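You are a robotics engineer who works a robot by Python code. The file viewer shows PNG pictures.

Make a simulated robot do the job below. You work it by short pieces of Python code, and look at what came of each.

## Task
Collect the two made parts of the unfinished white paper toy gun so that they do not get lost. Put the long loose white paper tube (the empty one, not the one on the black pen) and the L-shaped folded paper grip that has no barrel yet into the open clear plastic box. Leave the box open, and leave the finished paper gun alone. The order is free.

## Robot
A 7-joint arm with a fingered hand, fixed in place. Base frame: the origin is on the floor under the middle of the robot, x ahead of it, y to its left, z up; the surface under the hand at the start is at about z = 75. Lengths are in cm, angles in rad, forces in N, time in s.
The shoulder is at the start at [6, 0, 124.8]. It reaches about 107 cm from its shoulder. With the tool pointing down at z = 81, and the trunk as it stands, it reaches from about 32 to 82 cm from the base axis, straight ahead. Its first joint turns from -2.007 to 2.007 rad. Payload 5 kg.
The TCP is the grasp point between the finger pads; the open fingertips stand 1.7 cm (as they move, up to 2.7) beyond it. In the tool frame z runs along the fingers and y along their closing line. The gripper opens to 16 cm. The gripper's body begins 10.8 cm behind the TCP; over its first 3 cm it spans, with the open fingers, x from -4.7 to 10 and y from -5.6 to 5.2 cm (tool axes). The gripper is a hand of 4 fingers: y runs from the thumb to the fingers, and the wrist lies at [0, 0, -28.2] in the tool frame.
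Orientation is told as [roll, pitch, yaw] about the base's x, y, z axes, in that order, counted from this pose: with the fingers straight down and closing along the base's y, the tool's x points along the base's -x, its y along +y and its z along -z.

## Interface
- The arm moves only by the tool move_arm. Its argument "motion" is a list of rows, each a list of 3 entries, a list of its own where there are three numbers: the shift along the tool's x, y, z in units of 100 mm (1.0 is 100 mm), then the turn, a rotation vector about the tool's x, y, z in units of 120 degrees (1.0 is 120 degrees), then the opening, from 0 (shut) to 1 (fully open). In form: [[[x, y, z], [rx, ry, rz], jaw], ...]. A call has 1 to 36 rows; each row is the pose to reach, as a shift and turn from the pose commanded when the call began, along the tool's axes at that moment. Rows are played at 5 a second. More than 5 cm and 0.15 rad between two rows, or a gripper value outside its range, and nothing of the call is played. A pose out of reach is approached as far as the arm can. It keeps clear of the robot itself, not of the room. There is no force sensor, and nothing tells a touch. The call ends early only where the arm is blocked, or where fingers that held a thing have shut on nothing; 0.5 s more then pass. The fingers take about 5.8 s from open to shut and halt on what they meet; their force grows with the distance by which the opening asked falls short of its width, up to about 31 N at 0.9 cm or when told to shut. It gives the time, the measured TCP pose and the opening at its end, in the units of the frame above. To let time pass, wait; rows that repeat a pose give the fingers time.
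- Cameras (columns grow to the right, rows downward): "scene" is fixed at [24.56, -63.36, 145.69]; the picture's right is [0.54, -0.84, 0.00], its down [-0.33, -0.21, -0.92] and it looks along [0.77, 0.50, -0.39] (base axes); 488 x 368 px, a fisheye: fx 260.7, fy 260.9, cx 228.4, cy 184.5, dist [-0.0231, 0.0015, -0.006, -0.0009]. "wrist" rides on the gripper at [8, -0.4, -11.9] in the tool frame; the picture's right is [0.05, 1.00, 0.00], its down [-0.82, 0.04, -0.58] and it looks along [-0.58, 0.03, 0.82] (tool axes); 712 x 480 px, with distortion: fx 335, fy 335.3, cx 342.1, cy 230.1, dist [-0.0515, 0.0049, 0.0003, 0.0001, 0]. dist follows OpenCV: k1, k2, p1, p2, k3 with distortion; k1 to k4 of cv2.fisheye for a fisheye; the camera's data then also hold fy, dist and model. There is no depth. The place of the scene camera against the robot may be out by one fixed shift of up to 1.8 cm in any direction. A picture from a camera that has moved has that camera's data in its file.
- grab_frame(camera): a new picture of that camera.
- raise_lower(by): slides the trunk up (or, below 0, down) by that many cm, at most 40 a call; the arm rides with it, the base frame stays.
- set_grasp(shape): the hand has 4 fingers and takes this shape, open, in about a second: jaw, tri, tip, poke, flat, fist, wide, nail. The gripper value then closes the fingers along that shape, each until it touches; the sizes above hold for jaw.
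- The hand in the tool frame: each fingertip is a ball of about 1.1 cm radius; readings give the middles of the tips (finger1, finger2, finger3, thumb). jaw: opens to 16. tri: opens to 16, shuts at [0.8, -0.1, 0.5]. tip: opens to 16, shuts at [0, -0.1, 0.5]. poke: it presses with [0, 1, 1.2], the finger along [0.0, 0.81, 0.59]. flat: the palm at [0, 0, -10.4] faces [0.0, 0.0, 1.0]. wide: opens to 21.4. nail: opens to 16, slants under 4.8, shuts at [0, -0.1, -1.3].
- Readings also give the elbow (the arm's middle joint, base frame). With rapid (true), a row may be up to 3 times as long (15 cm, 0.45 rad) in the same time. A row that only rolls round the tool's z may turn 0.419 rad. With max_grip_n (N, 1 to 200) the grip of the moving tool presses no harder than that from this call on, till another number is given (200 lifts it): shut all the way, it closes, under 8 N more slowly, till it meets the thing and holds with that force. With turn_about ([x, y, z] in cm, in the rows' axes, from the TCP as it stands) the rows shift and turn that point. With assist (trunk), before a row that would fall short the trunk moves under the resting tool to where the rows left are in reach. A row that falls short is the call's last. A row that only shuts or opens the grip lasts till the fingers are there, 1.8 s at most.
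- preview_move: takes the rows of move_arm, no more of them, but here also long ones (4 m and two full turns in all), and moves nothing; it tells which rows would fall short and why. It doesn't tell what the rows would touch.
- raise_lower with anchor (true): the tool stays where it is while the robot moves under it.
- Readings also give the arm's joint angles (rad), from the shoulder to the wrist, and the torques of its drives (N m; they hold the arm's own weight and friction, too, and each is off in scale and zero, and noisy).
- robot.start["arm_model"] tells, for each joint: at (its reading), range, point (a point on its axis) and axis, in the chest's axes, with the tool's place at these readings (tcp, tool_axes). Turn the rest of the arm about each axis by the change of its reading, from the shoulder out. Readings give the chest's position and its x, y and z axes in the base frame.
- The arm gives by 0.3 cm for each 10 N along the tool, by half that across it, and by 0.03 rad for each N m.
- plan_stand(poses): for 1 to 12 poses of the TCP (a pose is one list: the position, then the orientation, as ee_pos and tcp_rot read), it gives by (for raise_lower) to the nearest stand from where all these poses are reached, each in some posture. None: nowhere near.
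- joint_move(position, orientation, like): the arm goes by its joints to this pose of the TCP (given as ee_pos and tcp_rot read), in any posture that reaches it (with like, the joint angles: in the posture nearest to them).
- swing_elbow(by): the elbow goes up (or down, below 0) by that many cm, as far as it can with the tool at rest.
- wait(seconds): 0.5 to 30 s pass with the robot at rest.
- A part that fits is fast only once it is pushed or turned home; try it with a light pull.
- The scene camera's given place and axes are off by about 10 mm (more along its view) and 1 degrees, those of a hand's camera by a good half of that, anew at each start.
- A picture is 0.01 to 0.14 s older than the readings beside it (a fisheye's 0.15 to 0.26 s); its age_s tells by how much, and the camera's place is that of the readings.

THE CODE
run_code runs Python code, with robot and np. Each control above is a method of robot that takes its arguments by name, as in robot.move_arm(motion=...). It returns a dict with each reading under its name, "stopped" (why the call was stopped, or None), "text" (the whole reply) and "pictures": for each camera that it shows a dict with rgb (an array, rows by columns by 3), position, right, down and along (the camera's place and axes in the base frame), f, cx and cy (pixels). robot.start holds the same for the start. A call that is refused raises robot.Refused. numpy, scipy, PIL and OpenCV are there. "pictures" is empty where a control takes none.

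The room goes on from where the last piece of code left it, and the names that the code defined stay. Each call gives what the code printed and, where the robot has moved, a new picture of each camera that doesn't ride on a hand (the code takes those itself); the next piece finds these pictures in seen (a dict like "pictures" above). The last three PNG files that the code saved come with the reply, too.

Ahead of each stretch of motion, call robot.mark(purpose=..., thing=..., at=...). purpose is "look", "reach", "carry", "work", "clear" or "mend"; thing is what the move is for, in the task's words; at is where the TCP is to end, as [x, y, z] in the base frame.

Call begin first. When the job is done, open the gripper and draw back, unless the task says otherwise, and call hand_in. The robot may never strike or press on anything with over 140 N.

Request:
begin()

```text
The code runs in /workdir/runs/start0.
time_s: 0.0
ee_pos: [45.41, 43.37, 104.51]
tcp_rot: [0.0, 0.0, 0.001]
opening: 15.97
shape: jaw
fingertips: [[2.97, 8.97, 0.76], [0.01, 8.92, 0.72], [-2.95, 9.01, 0.72], [-0.07, -9.22, 0.35]]
joint angles: [-0.794, 0.614, 0.052, 1.634, -0.319, 1.045, -0.99]
joint torques: [0.0, -22.52, 0.27, -8.48, 0.04, -0.14, -0.23]
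elbow: [23.55, 18.46, 154.22]
trunk travel left (down, up): [-85.7, 13.3]
chest position: [-0.1, -0.06, 124.79]
chest axes: [[1.0, 0.0, 0.0], [0.0, 1.0, -0.0002], [0.0, 0.0002, 1.0]]
at 0 s; pictures: scene
```

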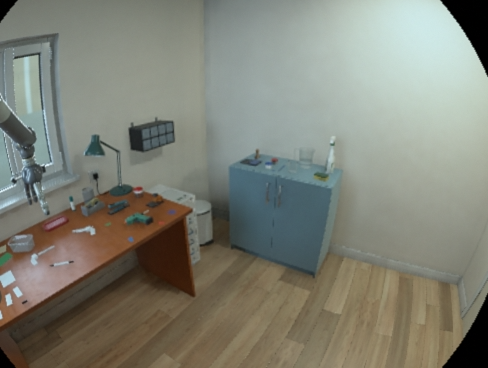

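```python
from PIL import Image
import cv2, json
print({k:v for k,v in robot.start.items() if k not in('pictures',)})
s=robot.grab_frame(camera='scene'); w=robot.grab_frame(camera='wrist')
S=s['pictures']['scene']; W=w['pictures']['wrist']
print({k:v for k,v in S.items() if k!='rgb'}); print({k:v for k,v in W.items() if k!='rgb'})
Image.fromarray(S['rgb']).crop((0,140,220,340)).resize((1320,1200),Image.BICUBIC).save('s.png')
Image.fromarray(W['rgb']).resize((1424,960),Image.BICUBIC).save('w.png')
```

```text
{'stopped': None, 'text': 'time_s: 0.0\nee_pos: [45.41, 43.37, 104.51]\ntcp_rot: [0.0, 0.0, 0.001]\nopening: 15.97\nshape: jaw\nfingertips: [[2.97, 8.97, 0.76], [0.01, 8.92, 0.72], [-2.95, 9.01, 0.72], [-0.07, -9.22, 0.35]]\njoint angles: [-0.794, 0.614, 0.052, 1.634, -0.319, 1.045, -0.99]\njoint torques: [0.0, -22.52, 0.27, -8.48, 0.04, -0.14, -0.23]\nelbow: [23.55, 18.46, 154.22]\ntrunk travel left (down, up): [-85.7, 13.3]\nchest position: [-0.1, -0.06, 124.79]\nchest axes: [[1.0, 0.0, 0.0], [0.0, 1.0, -0.0002], [0.0, 0.0002, 1.0]]', 'time_s': 0.0, 'ee_pos': [45.41, 43.37, 104.51], 'tcp_rot': [0.0, 0.0, 0.001], 'opening': 15.97, 'shape': 'jaw', 'fingertips': [[2.97, 8.97, 0.76], [0.01, 8.92, 0.72], [-2.95, 9.01, 0.72], [-0.07, -9.22, 0.35]], 'joint angles': [-0.794, 0.614, 0.052, 1.634, -0.319, 1.045, -0.99], 'joint torques': [0.0, -22.52, 0.27, -8.48, 0.04, -0.14, -0.23], 'elbow': [23.55, 18.46, 154.22], 'trunk travel left (down, up)': [-85.7, 13.3], 'chest position': [-0.1, -0.06, 124.79], 'chest axes': [[1.0, 0.0, 0.0], [0.0, 1.0, -0.0002], [0.0, 0.0002, 1.0]], 'arm_model': {'at': [-0.79465, 0.61418, 0.05166, 1.63363, -0.3187, 1.04598, -0.9903], 'range': [[-1.95477, 1.95477], [-0.31416, 2.70526], [-2.56563, 2.56563], [0.03491, 2.56563], [-2.86234, 2.86234], [-2.86234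, 2.86234], [-3.00197, 3.00197]], 'point': [[5.99, -0.03, -9.99], [5.99, -0.03, 0.01], [10.68, 4.74, 9.49], [23.72, 18.32, 29.35], [31.85, 27.54, 24.57], [45.44, 43.36, 7.84], [45.44, 43.36, 0.84]], 'axis': [[0.0, 0.0002, -1.0], [-0.7137, 0.7005, 0.0001], [0.4036, 0.4111, 0.8174], [-0.7423, 0.6694, 0.0299], [0.5084, 0.5917, -0.6256], [-0.4745, 0.7246, -0.4998], [0.0001, 0.0005, -1.0]], 'slides': [False, False, False, False, False, False, False], 'tcp': [45.44, 43.38, -20.33], 'tool_axes': [[-1.0, 0.0005, -0.0001], [0.0005, 1.0, 0.0005], [0.0001, 0.0005, -1.0]]}}
{'position': array([ 24.56, -63.36, 145.69]), 'right': array([ 0.5411, -0.841 ,  0.    ]), 'down': array([-0.3312, -0.2131, -0.9192]), 'along': array([ 0.773 ,  0.4973, -0.3939]), 'f': 260.7, 'cx': 228.4, 'cy': 184.5, 'fy': 260.9, 'dist': array([-0.0231,  0.0015, -0.006 , -0.0009]), 'model': 'fisheye', 'age_s': 0.174}
{'position': array([ 37.41,  42.9 , 116.28]), 'right': array([-4.990e-02,  9.988e-01,  4.000e-04]), 'down': array([0.8149, 0.0404, 0.5781]), 'along': array([ 0.5774,  0.0292, -0.8159]), 'f': 335.0, 'cx': 342.1, 'cy': 230.1, 'fy': 335.3, 'dist': array([-0.0515,  0.0049,  0.0003,  0.0001,  0.    ]), 'model': 'radial', 'age_s': 0.079}
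at 0 s; pictures: s.png, w.png
```

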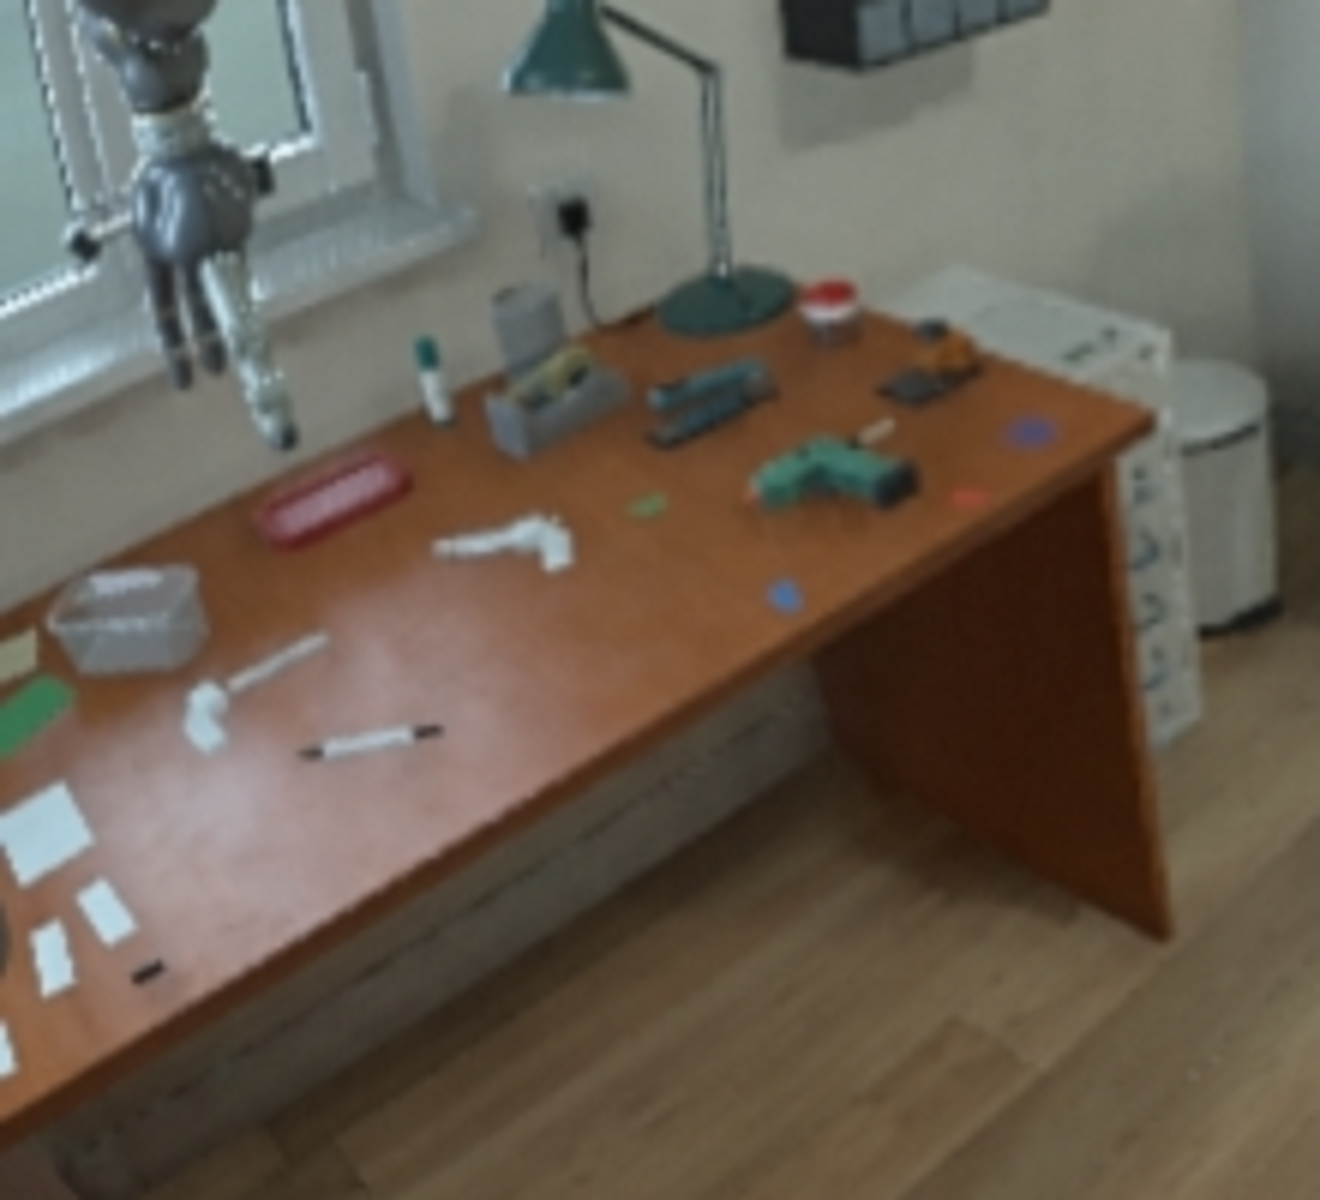

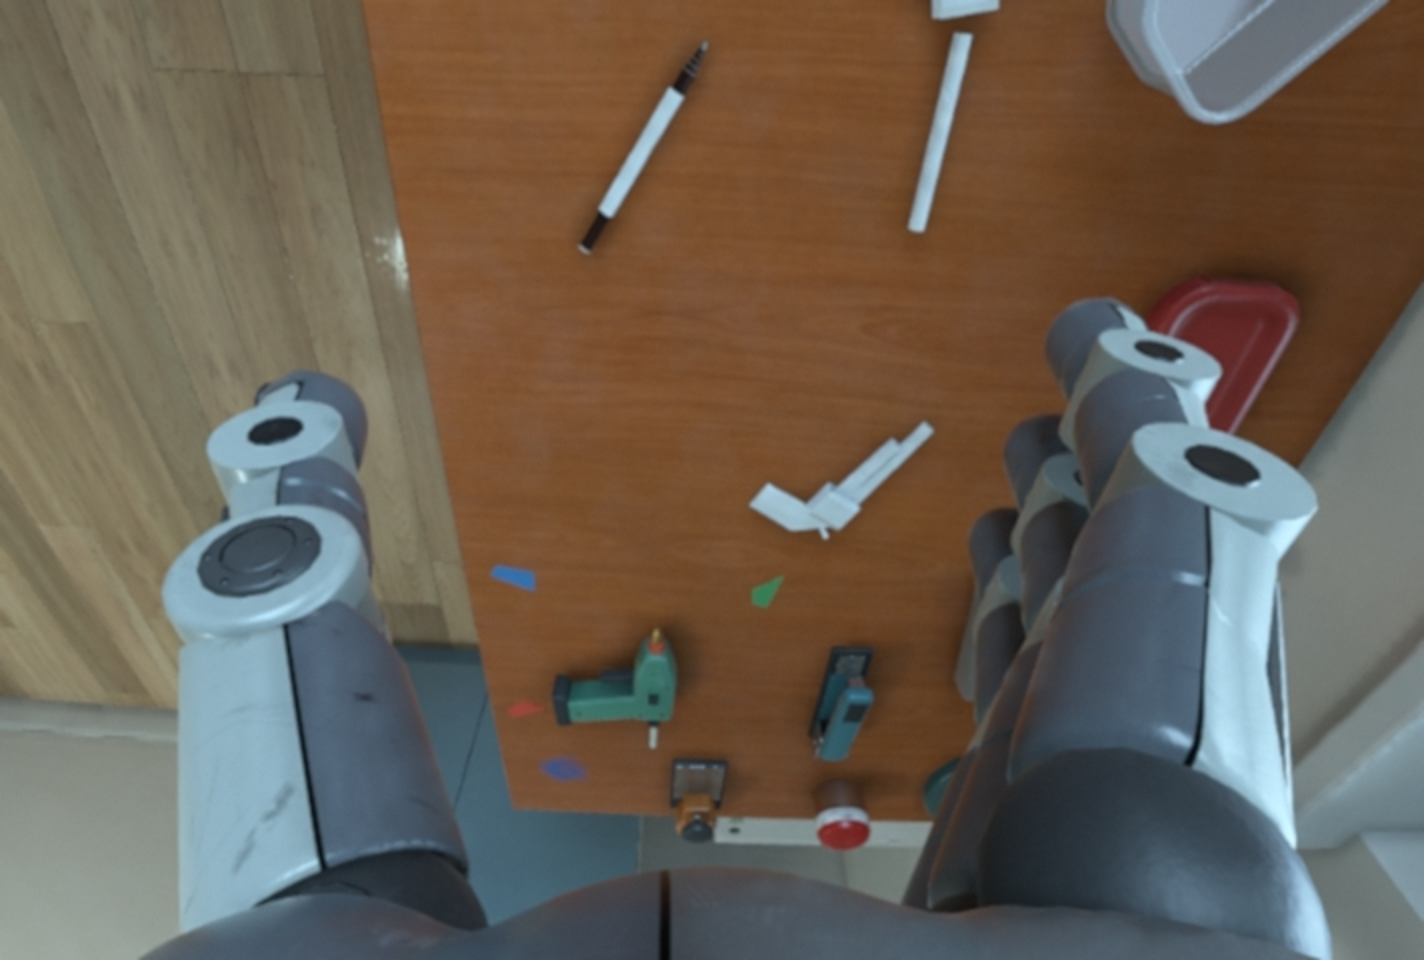

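```python
from scipy.spatial.transform import Rotation as Rot
def K(P): return np.array([[P['f'],0,P['cx']],[0,P['fy'],P['cy']],[0,0,1.]])
def ray(P,u,v):
    pt=np.array([[[u,v]]],float)
    if P['model']=='fisheye': n=cv2.fisheye.undistortPoints(pt,K(P),np.array(P['dist']))[0,0]
    else: n=cv2.undistortPoints(pt,K(P),np.array(P['dist']))[0,0]
    d=n[0]*P['right']+n[1]*P['down']+P['along']
    return d/np.linalg.norm(d)
def onz(P,u,v,z=75):
    d=ray(P,u,v); return P['position']+d*(z-P['position'][2])/d[2]
def proj(P,X):
    X=np.atleast_2d(np.array(X,float))-P['position']
    c=np.stack([X@P['right'],X@P['down'],X@P['along']],1)
    if P['model']=='fisheye': return cv2.fisheye.projectPoints(c[None],np.zeros(3),np.zeros(3),K(P),np.array(P['dist']))[0].reshape(-1,2)
    return cv2.projectPoints(c,np.zeros(3),np.zeros(3),K(P),np.array(P['dist']))[0].reshape(-1,2)
def tri(obs):
    A=np.zeros((3,3));b=np.zeros(3)
    for P,u,v in obs:
        d=ray(P,u,v);M=np.eye(3)-np.outer(d,d);A+=M;b+=M@P['position']
    X=np.linalg.solve(A,b)
    return X,[round(float(np.linalg.norm(np.cross(X-P['position'],ray(P,u,v)))),2) for P,u,v in obs]
def ortho(P,x0,x1,y0,y1,z=75,sc=20):
    # rows: x downwards ; cols: y rightwards
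    xs=np.arange(x0,x1,1/sc);ys=np.arange(y0,y1,1/sc)
    XX,YY=np.meshgrid(xs,ys,indexing='ij')
    pts=np.stack([XX.ravel(),YY.ravel(),np.full(XX.size,z)],1)
    D=pts-P['position']; a=D@P['along']; xn=D@P['right']/a; yn=D@P['down']/a
    r=np.hypot(xn,yn)+1e-9; k=P['dist']
    if P['model']=='fisheye':
        th=np.arctan(r); g=th*(1+k[0]*th**2+k[1]*th**4+k[2]*th**6+k[3]*th**8)/r; xd=xn*g; yd=yn*g
    else:
        g=1+k[0]*r**2+k[1]*r**4; xd=xn*g+2*k[2]*xn*yn+k[3]*(r*r+2*xn*xn); yd=yn*g+k[2]*(r*r+2*yn*yn)+2*k[3]*xn*yn
    u=(xd*P['f']+P['cx']);v=(yd*P['fy']+P['cy']); u[a<=0]=-10
    im=cv2.remap(P['rgb'],u.reshape(XX.shape).astype('f4'),v.reshape(XX.shape).astype('f4'),cv2.INTER_CUBIC)
    im=np.ascontiguousarray(im)
    for x in range(int(np.ceil(x0/5)*5),int(x1),5):
        cv2.putText(im,str(x),(2,int((x-x0)*sc)+5),0,0.5,(255,255,0),1)
        for y in range(int(np.ceil(y0/5)*5),int(y1),5):
            cv2.drawMarker(im,(int((y-y0)*sc),int((x-x0)*sc)),(255,255,0),0,7,1)
    for y in range(int(np.ceil(y0/5)*5),int(y1),5): cv2.putText(im,str(y),(int((y-y0)*sc)-8,14),0,0.5,(255,255,0),1)
    return im
np.set_printoptions(precision=2,suppress=True)
S0,W0=S,W
def sc_(u,v): return (S0,(u+.5)/6-.5,(v+.5)/6-.5+140)
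def wc_(u,v): return (W0,(u+.5)/2-.5,(v+.5)/2-.5)
for n,a,b in [('tubeA',(228,686),(963,35)),('tubeB',(327,637),(917,230)),('penTip',(298,755),(706,42)),('penEnd',(443,731),(583,251)),('gunmuzzle',(434,548),(930,427)),('blue',(785,596),(515,577)),('green',(647,506),(766,592)),('red',(968,497),(522,709)),('corner',(1157,411),(512,806))]:
    print(n,tri([sc_(*a),wc_(*b)]),onz(*sc_(*a)),onz(*wc_(*b)))
Image.fromarray(ortho(S0,15,75,25,85)).save('s.png')
Image.fromarray(ortho(W0,15,75,25,85)).save('w.png')
```

```text
tubeA (array([38.5 , 57.6 , 75.35]), [0.32, 0.32]) [38.89 58.15 75.  ] [38.19 57.78 75.  ]
tubeB (array([49.07, 57.85, 74.74]), [0.38, 0.38]) [49.39 57.54 75.  ] [48.61 57.74 75.  ]
penTip (array([39.86, 44.09, 74.92]), [0.49, 0.49]) [40.33 43.95 75.  ] [39.37 44.15 75.  ]
penEnd (array([51.21, 37.24, 74.84]), [0.15, 0.15]) [51.3  37.07 75.  ] [51.   37.27 75.  ]
gunmuzzle (array([63.27, 62.38, 74.92]), [0.44, 0.44]) [63.73 62.68 75.  ] [62.7  62.22 75.  ]
blue (array([81.18, 30.03, 74.27]), [0.55, 0.55]) [81.29 29.63 75.  ] [79.66 30.32 75.  ]
green (array([82.02, 52.56, 74.13]), [0.5, 0.5]) [81.95 51.8  75.  ] [80.39 52.22 75.  ]
red (array([101.45,  28.71,  74.12]), [0.67, 0.67]) [101.47  28.37  75.  ] [98.96 29.09 75.  ]
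corner (array([123.63,  25.2 ,  73.72]), [0.86, 0.86]) [123.29  24.68  75.  ] [119.21  25.89  75.  ]
at 0 s; pictures: s.png, w.png
```

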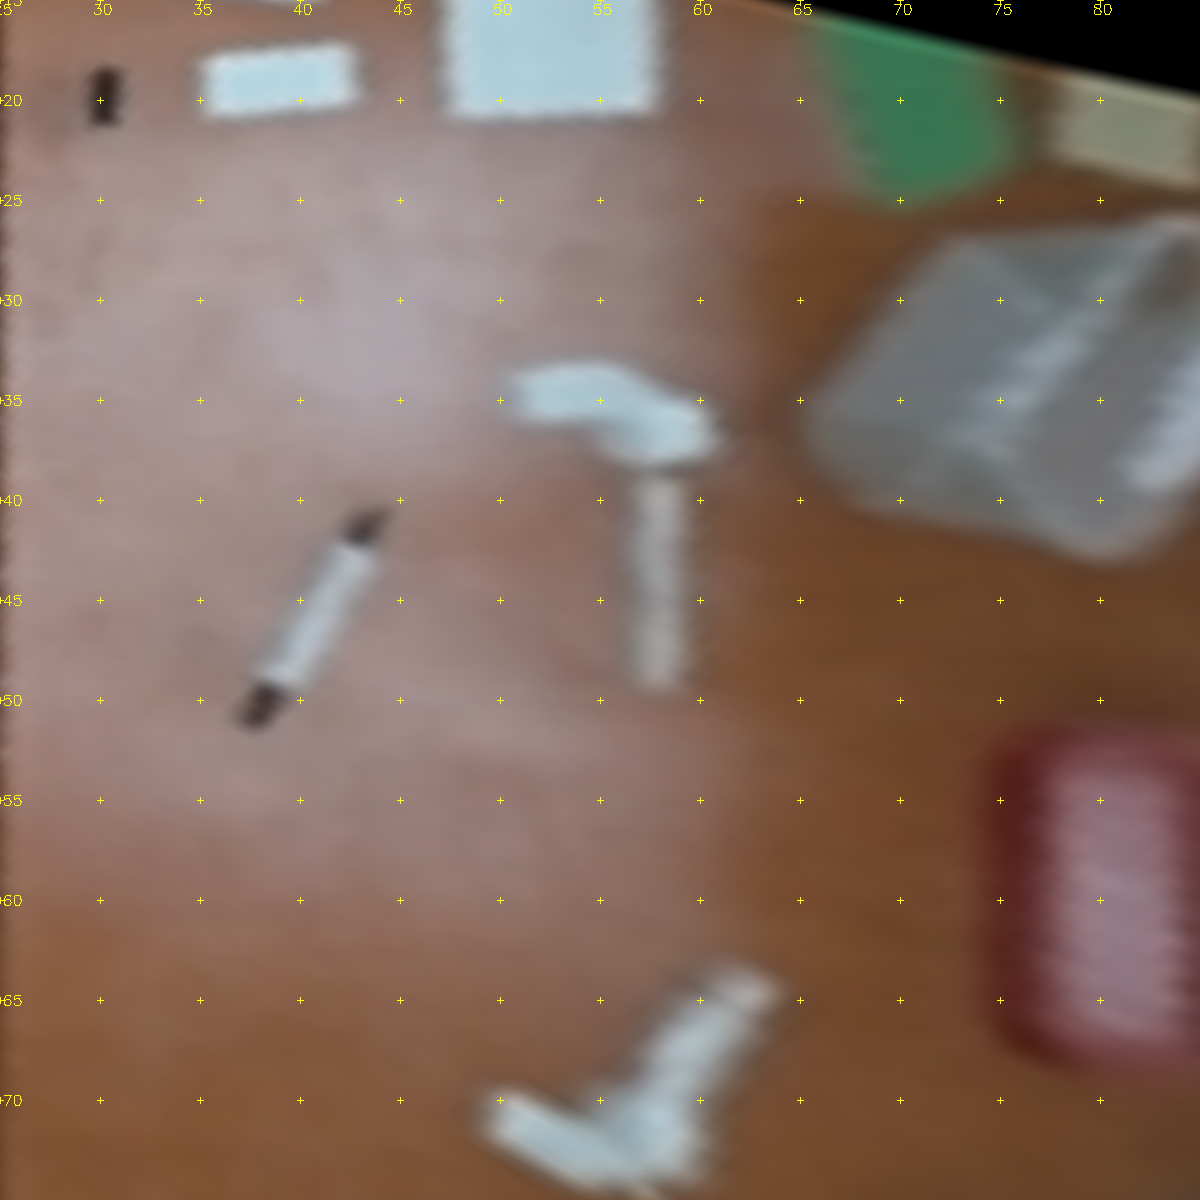

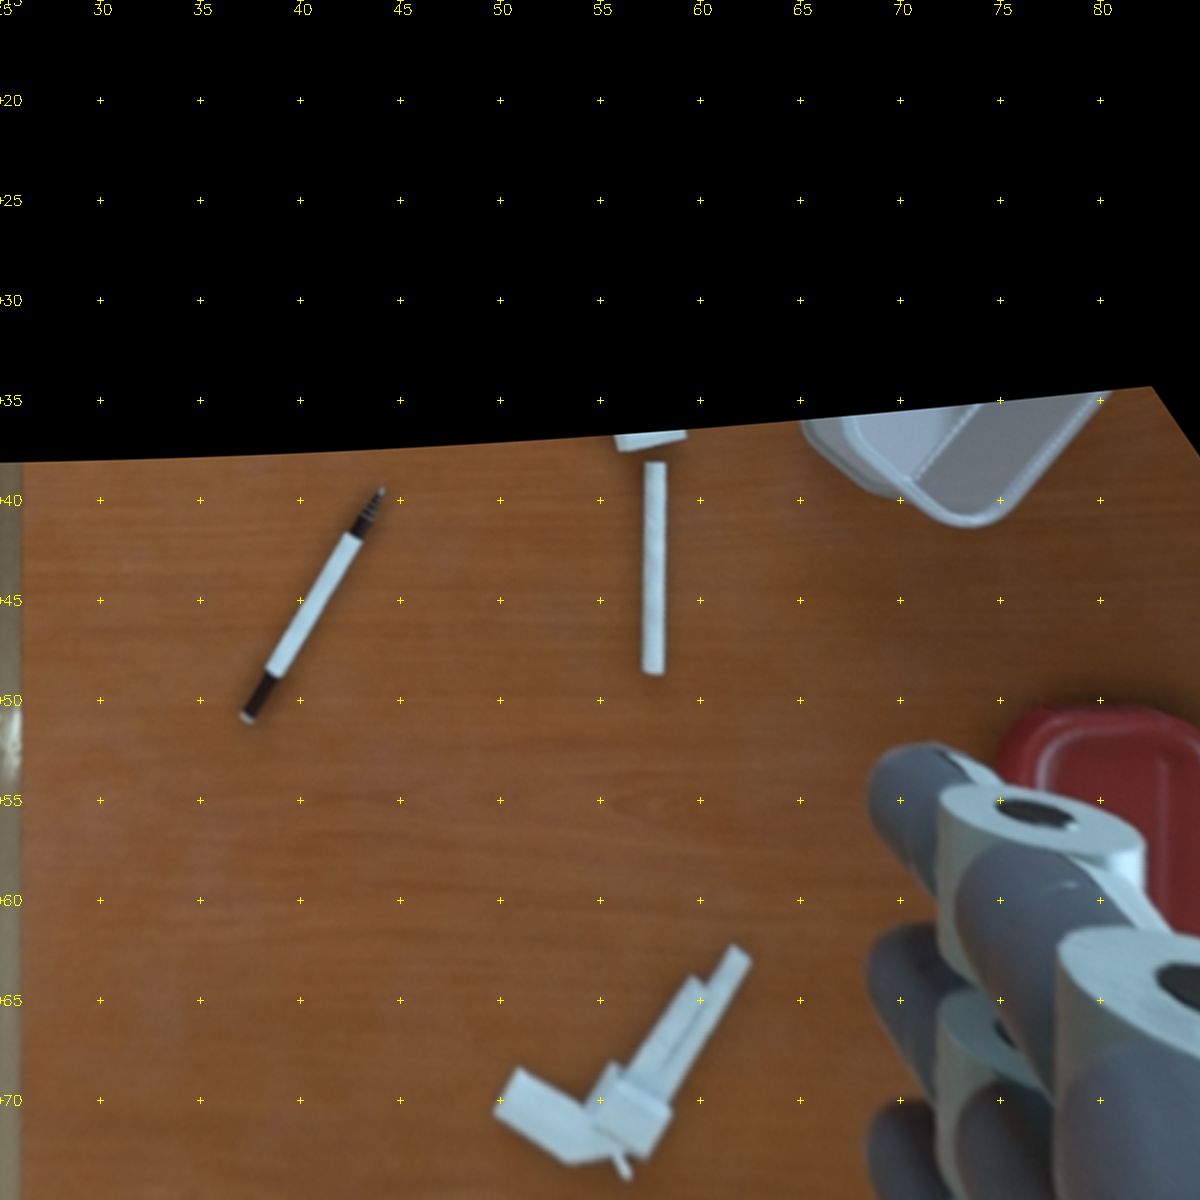

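```python
R0=np.diag([-1.,1,-1])
def Rof(rpy): return Rot.from_euler('xyz',rpy).as_matrix()@R0
cmd={'p':np.array(robot.start['ee_pos'],float),'R':Rof(robot.start['tcp_rot']),'j':1.0}
def rows_of(poses):
    out=[]
    for p,R,j in poses:
        out.append([[float(v) for v in cmd['R'].T@(np.array(p)-cmd['p'])/10],[float(v) for v in Rot.from_matrix(cmd['R'].T@R).as_rotvec()/np.radians(120)],float(j)])
    return out
def show(r):
    for k in ['stopped','time_s','ee_pos','tcp_rot','opening','fingertips','joint angles','joint torques','elbow','chest position']: print(k,r.get(k))
def play(poses,**kw):
    r=robot.move_arm(motion=rows_of(poses),**kw)
    p,R,j=poses[-1]; cmd.update(p=np.array(p,float),R=R,j=j)
    show(r)
    if r['stopped']: print(r['text'])
    return r
def line(p,rpy,j,n,ease=True,jfast=False,via=None):
    p=np.array(p,float);R1=Rof(rpy);rv=Rot.from_matrix(cmd['R'].T@R1).as_rotvec();out=[]
    ctrl=[cmd['p']]+[np.array(v,float) for v in (via or [])]+[p]
    for i in range(1,n+1):
        t=i/n; s=(0.5*t+0.5*(3*t*t-2*t**3)) if ease else t
        c=list(ctrl)
        while len(c)>1: c=[a*(1-s)+b*s for a,b in zip(c[:-1],c[1:])]
        out.append((c[0],cmd['R']@Rot.from_rotvec(rv*s).as_matrix(),j if jfast else cmd['j']+(j-cmd['j'])*t))
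    return out
def wrist(name='w.png'):
    P=robot.grab_frame(camera='wrist')['pictures']['wrist']
    Image.fromarray(P['rgb']).resize((1424,960),Image.BICUBIC).save(name); return P
def scene(name='s.png'):
    P=robot.grab_frame(camera='scene')['pictures']['scene']
    Image.fromarray(P['rgb']).crop((0,170,120,290)).resize((1200,1200),Image.BICUBIC).save(name); return P
print(robot.plan_stand(poses=[[43.4,57.6,75,0,0,0],[33,72,80,0,0,-0.72],[33,72,92,0,0,-0.72],[35,55,75,0,0,-1.4]])['text'])
robot.mark(purpose='reach',thing='long loose white paper tube',at=[43.4,57.6,75.5])
r=robot.set_grasp(shape='nail'); show(r)
ps=line([43.4,57.6,82],[0,0,0],2.2/16,22,jfast=True)
print(robot.preview_move(motion=rows_of(ps))['text'])
r=play(ps)
W1=wrist(); S1=scene()
```

```text
by: None
stopped None
time_s 0.9
ee_pos [45.41, 43.38, 104.51]
tcp_rot [0.0, 0.0, 0.001]
opening 15.97
fingertips [[2.98, 12.38, -1.47], [0.01, 8.92, 0.72], [-2.95, 12.35, -1.37], [0.01, -9.39, 0.51]]
joint angles [-0.794, 0.614, 0.052, 1.634, -0.318, 1.045, -0.99]
joint torques [-0.41, -21.75, 1.19, -9.83, 0.26, -0.21, 0.03]
elbow [23.55, 18.46, 154.22]
chest position [-0.1, -0.06, 124.79]
every row is in reach
fingertips at the last pose, as now bent (base frame): [[40.5, 70.0, 83.4], [43.5, 66.6, 81.2], [46.5, 70.0, 83.4], [43.4, 48.3, 81.5]]
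stopped None
time_s 5.8
ee_pos [43.47, 57.61, 81.85]
tcp_rot [-0.002, 0.0, 0.001]
opening 2.2
fingertips [[2.97, 12.35, -1.45], [-0.03, 2.22, -1.21], [-3.04, 12.36, -1.42], [-0.01, -2.46, -1.27]]
joint angles [-0.963, 1.218, 0.058, 1.119, -0.323, 0.942, -0.785]
joint torques [0.67, -28.17, 1.24, -9.12, 0.34, -0.35, -0.01]
elbow [27.2, 30.99, 134.5]
chest position [-0.11, -0.05, 124.79]
at 6 s; pictures: scene, w.png, s.png
```

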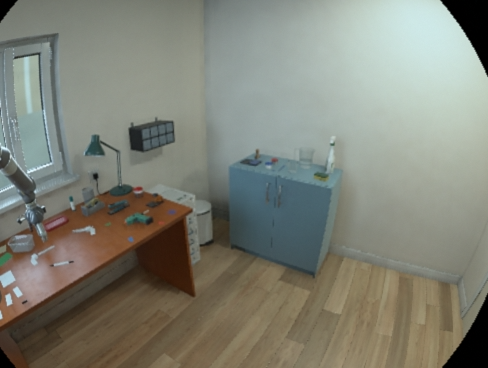

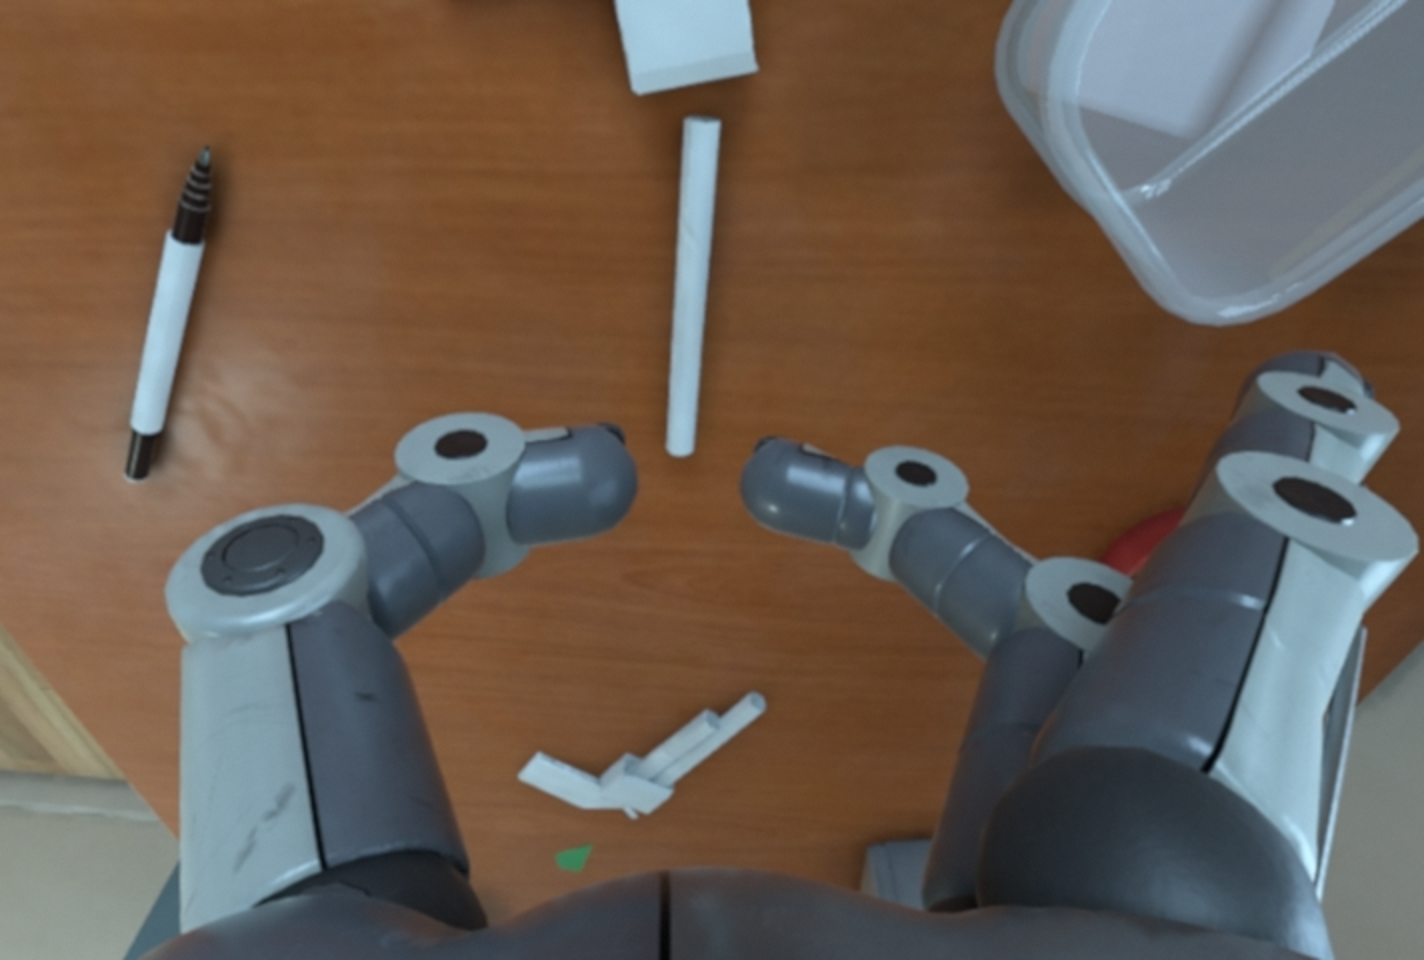

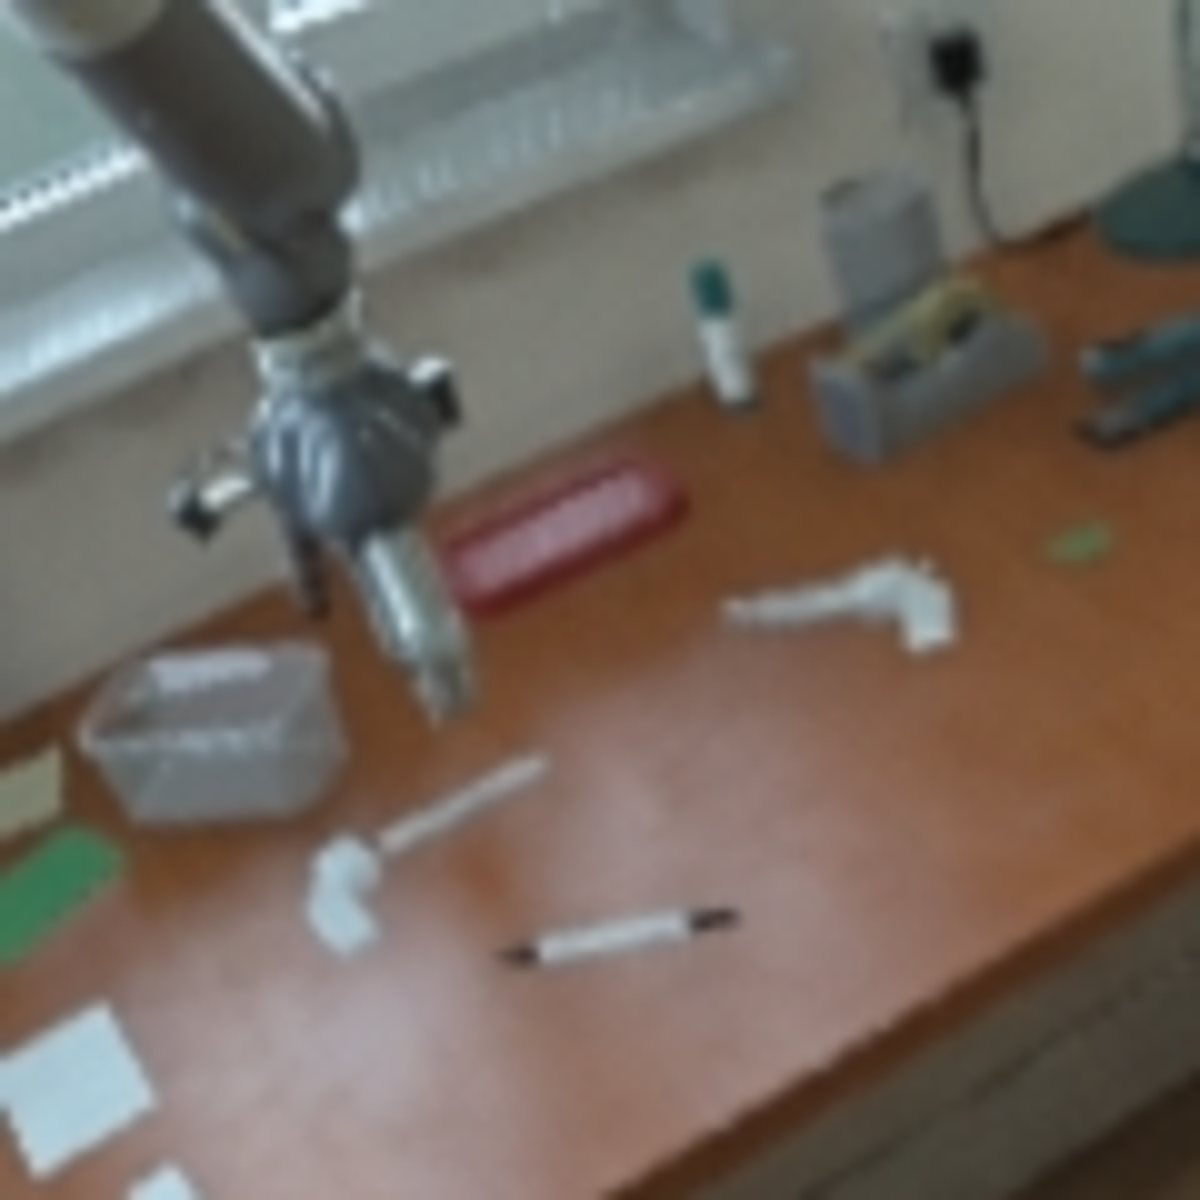

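```python
def w_(P,u,v): return (P,(u+.5)/2-.5,(v+.5)/2-.5)
for n,a,b in [('tubeA',(963,35),(702,119)),('tubeB',(917,230),(680,454)),('penTip',(706,42),(208,148)),('penEnd',(583,251),(135,478)),('gunmuzzle',(930,427),(760,700)),('gripc1',(934,19),(636,94)),('gripc2',(998,10),(757,70)),('green',(783,577),(592,845)),('green2',(766,607),(580,872)),('gunbutt',(751,504),(519,775))]:
    print(n,tri([w_(W0,*a),w_(W1,*b)]),onz(*w_(W1,*b),75.5))
for p in [[43.4,57.6,75,0,0,0],[33,72,80,0,0,-0.72],[33,72,92,0,0,-0.72],[35,55,75,0,0,-1.4],[33,70,80,0,0,-0.72],[33,72,80,0.2,0,-0.72],[33,72,80,0.4,0,-0.72]]:
    print(p,robot.plan_stand(poses=[p])['text'])
ims=[]
for z in (80,81,82):
    a=ortho(W0,25,50,58,83,z,20);b=ortho(W1,25,50,58,83,z,20);c=ortho(S0,25,50,58,83,z,20)
    ims.append(np.hstack([a,b,c]))
Image.fromarray(np.vstack(ims)).save('o.png')
```

```text
tubeA (array([38.13, 57.82, 74.81]), [0.06, 0.06]) [37.98 57.78 75.5 ]
tubeB (array([48.63, 57.77, 74.81]), [0.05, 0.05]) [48.1  57.71 75.5 ]
penTip (array([39.39, 44.17, 74.2 ]), [0.02, 0.02]) [39.12 45.03 75.5 ]
penEnd (array([51.24, 37.14, 74.15]), [0.04, 0.04]) [50.13 38.51 75.5 ]
gunmuzzle (array([62.98, 62.34, 74.43]), [0.13, 0.13]) [61.35 61.95 75.5 ]
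gripc1 (array([37.57, 56.1 , 74.84]), [0.0, 0.0]) [37.5  56.13 75.5 ]
gripc2 (array([36.87, 59.03, 75.71]), [0.06, 0.06]) [36.82 59.03 75.5 ]
green (array([79.58, 53.68, 73.82]), [0.09, 0.09]) [75.76 53.92 75.5 ]
green2 (array([83.62, 52.7 , 73.75]), [0.05, 0.05]) [79.36 53.07 75.5 ]
gunbutt (array([71.33, 49.92, 73.93]), [0.1, 0.1]) [68.39 50.44 75.5 ]
[43.4, 57.6, 75, 0, 0, 0] by: -20.0
[33, 72, 80, 0, 0, -0.72] by: None
[33, 72, 92, 0, 0, -0.72] by: None
[35, 55, 75, 0, 0, -1.4] by: -10.0
[33, 70, 80, 0, 0, -0.72] by: None
[33, 72, 80, 0.2, 0, -0.72] by: -10.0
[33, 72, 80, 0.4, 0, -0.72] by: -10.0
at 6 s; pictures: scene, o.png
```

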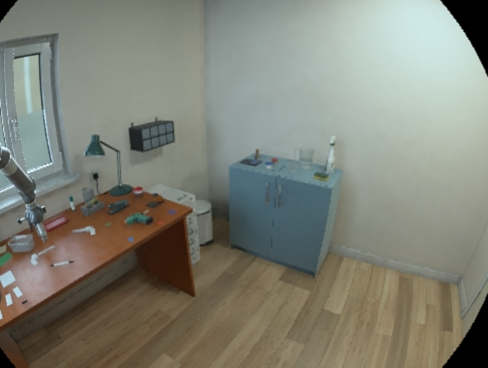

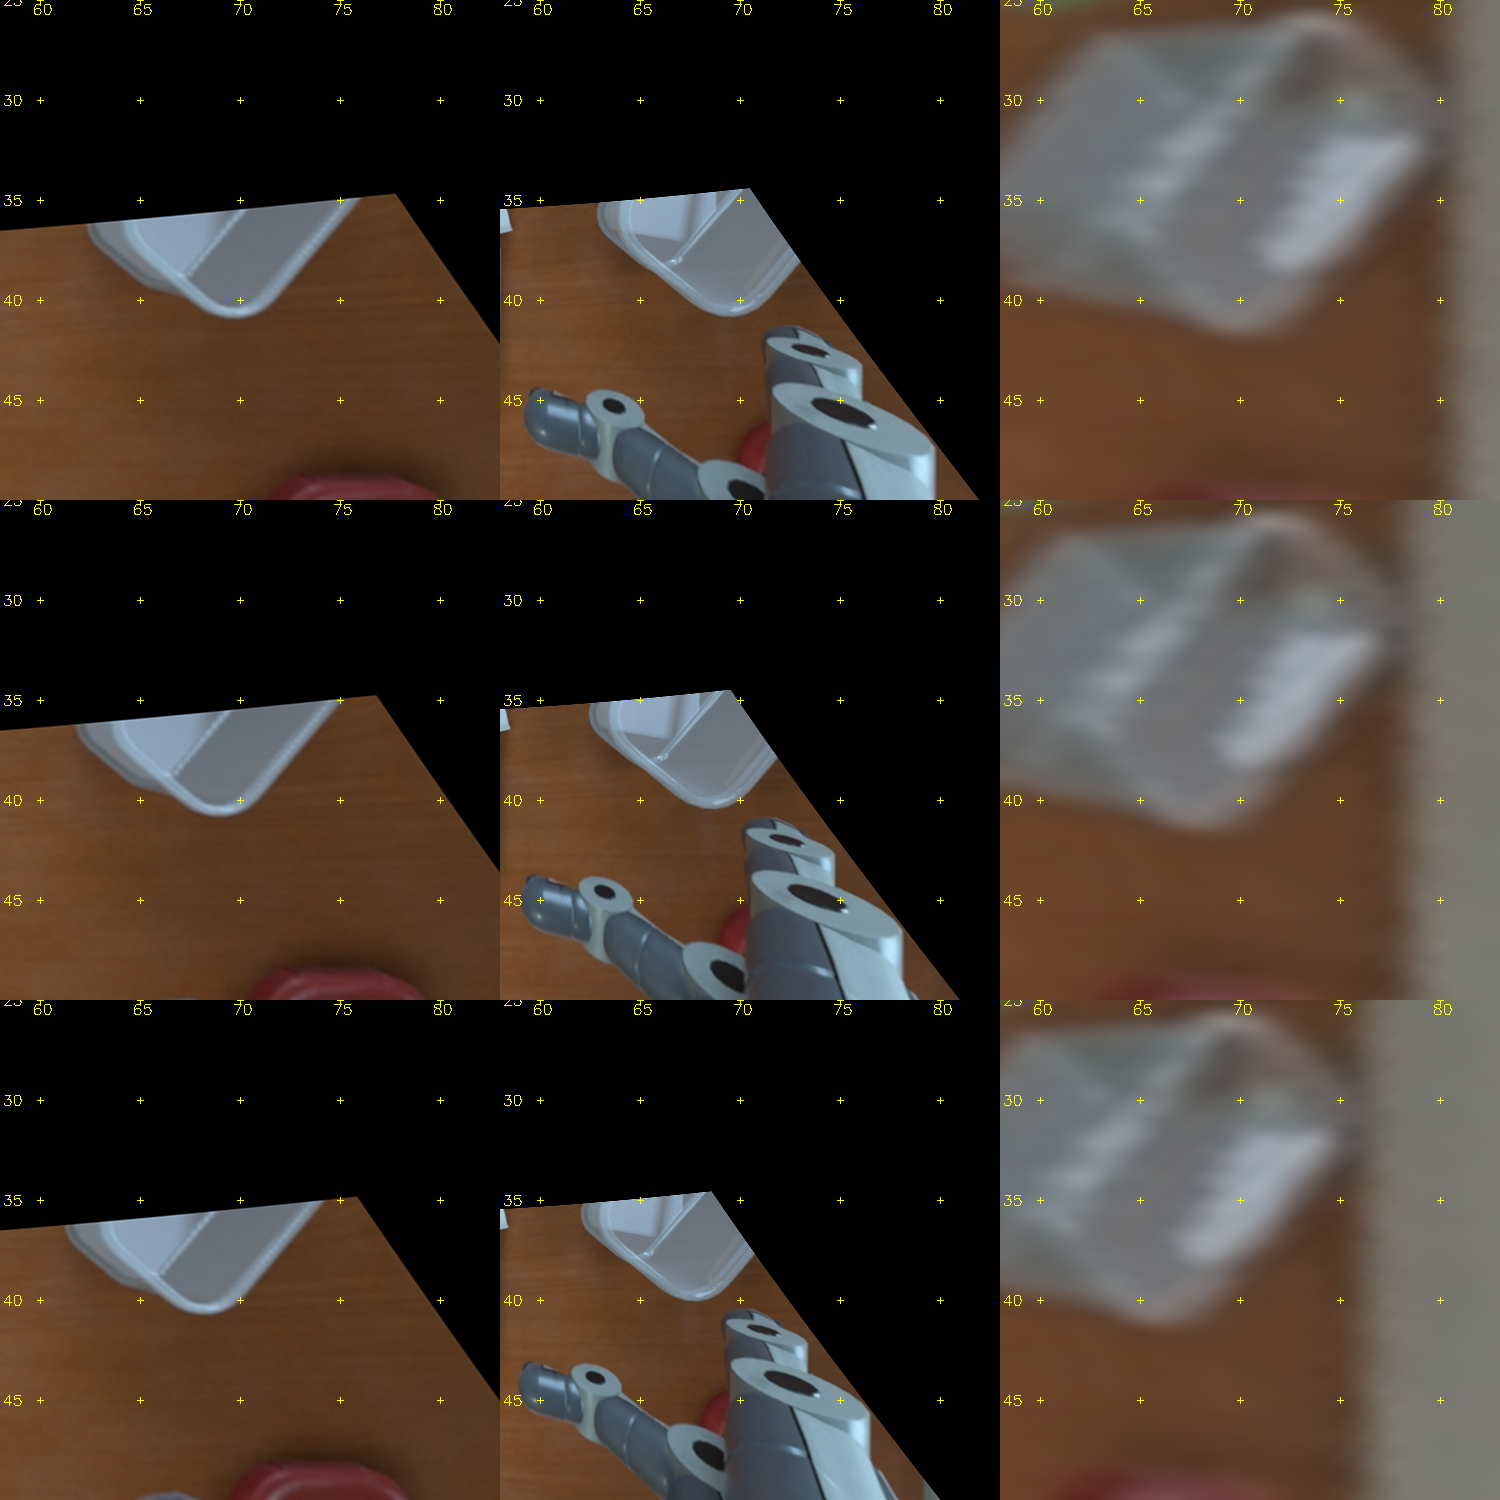

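```python
def toolcam(P,pos,rpy):
    R=Rof(rpy);Q=dict(P)
    Q['position']=R.T@(P['position']-np.array(pos))
    for k in('right','down','along'):Q[k]=R.T@P[k]
    return Q
T1=toolcam(W1,r['ee_pos'],r['tcp_rot']);T0=toolcam(W0,robot.start['ee_pos'],robot.start['tcp_rot'])
r1=r
print(T1['position'],T0['position'])
def onx(T,u,v,x):
    d=ray(T,(u+.5)/2-.5,(v+.5)/2-.5);return T['position']+d*(x-T['position'][0])/d[0]
for n,u,v,x in [('th dist',461,444,1.2),('th dist L',396,455,1.2),('th mid',262,554,1.5),('th mid L',166,590,1.5),('f2 dist',916,473,1.1),('f2 dist R',968,488,1.1),('f2 mid',1093,603,1.2),('f2 mid top',1080,557,1.2),('th nail',620,432,0),('f nail',758,443,0),('th in',637,480,0),('f in',741,485,0)]:
    print(n,onx(T1,u,v,x))
def draw(T,tips,name):
    im=np.array(Image.fromarray(T['rgb']).resize((1424,960),Image.BICUBIC))
    for i,t in enumerate(tips):
        t=np.array(t);d=t-T['position'];d/=np.linalg.norm(d);a=np.cross(d,[0,1,0]);a/=np.linalg.norm(a);b=np.cross(d,a)
        rad=1.3 if i==3 else 1.1
        pts=[t+rad*(a*np.cos(q)+b*np.sin(q)) for q in np.linspace(0,6.28,40)]
        uv=(proj(T,pts)+.5)*2-.5
        cv2.polylines(im,[uv.round().astype('i4')],True,(255,255,0),1)
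    Image.fromarray(im).save(name)
draw(T1,r['fingertips'],'a.png');draw(T0,robot.start['fingertips'],'b.png')
```

```text
[  7.99  -0.38 -11.96] [  8.    -0.46 -11.77]
th dist [ 1.2  -4.02 -2.08]
th dist L [ 1.2  -5.04 -2.5 ]
th mid [ 1.5  -5.84 -5.36]
th mid L [ 1.5  -6.73 -6.1 ]
f2 dist [ 1.1   4.16 -2.26]
f2 dist R [ 1.1   4.99 -2.65]
f2 mid [ 1.2   5.84 -5.44]
f2 mid top [ 1.2   6.12 -4.47]
th nail [-0.   -1.39  0.38]
f nail [0.   1.63 0.17]
th in [-0.   -0.91 -1.34]
f in [ 0.    1.15 -1.37]
at 6 s; pictures: a.png, b.png
```

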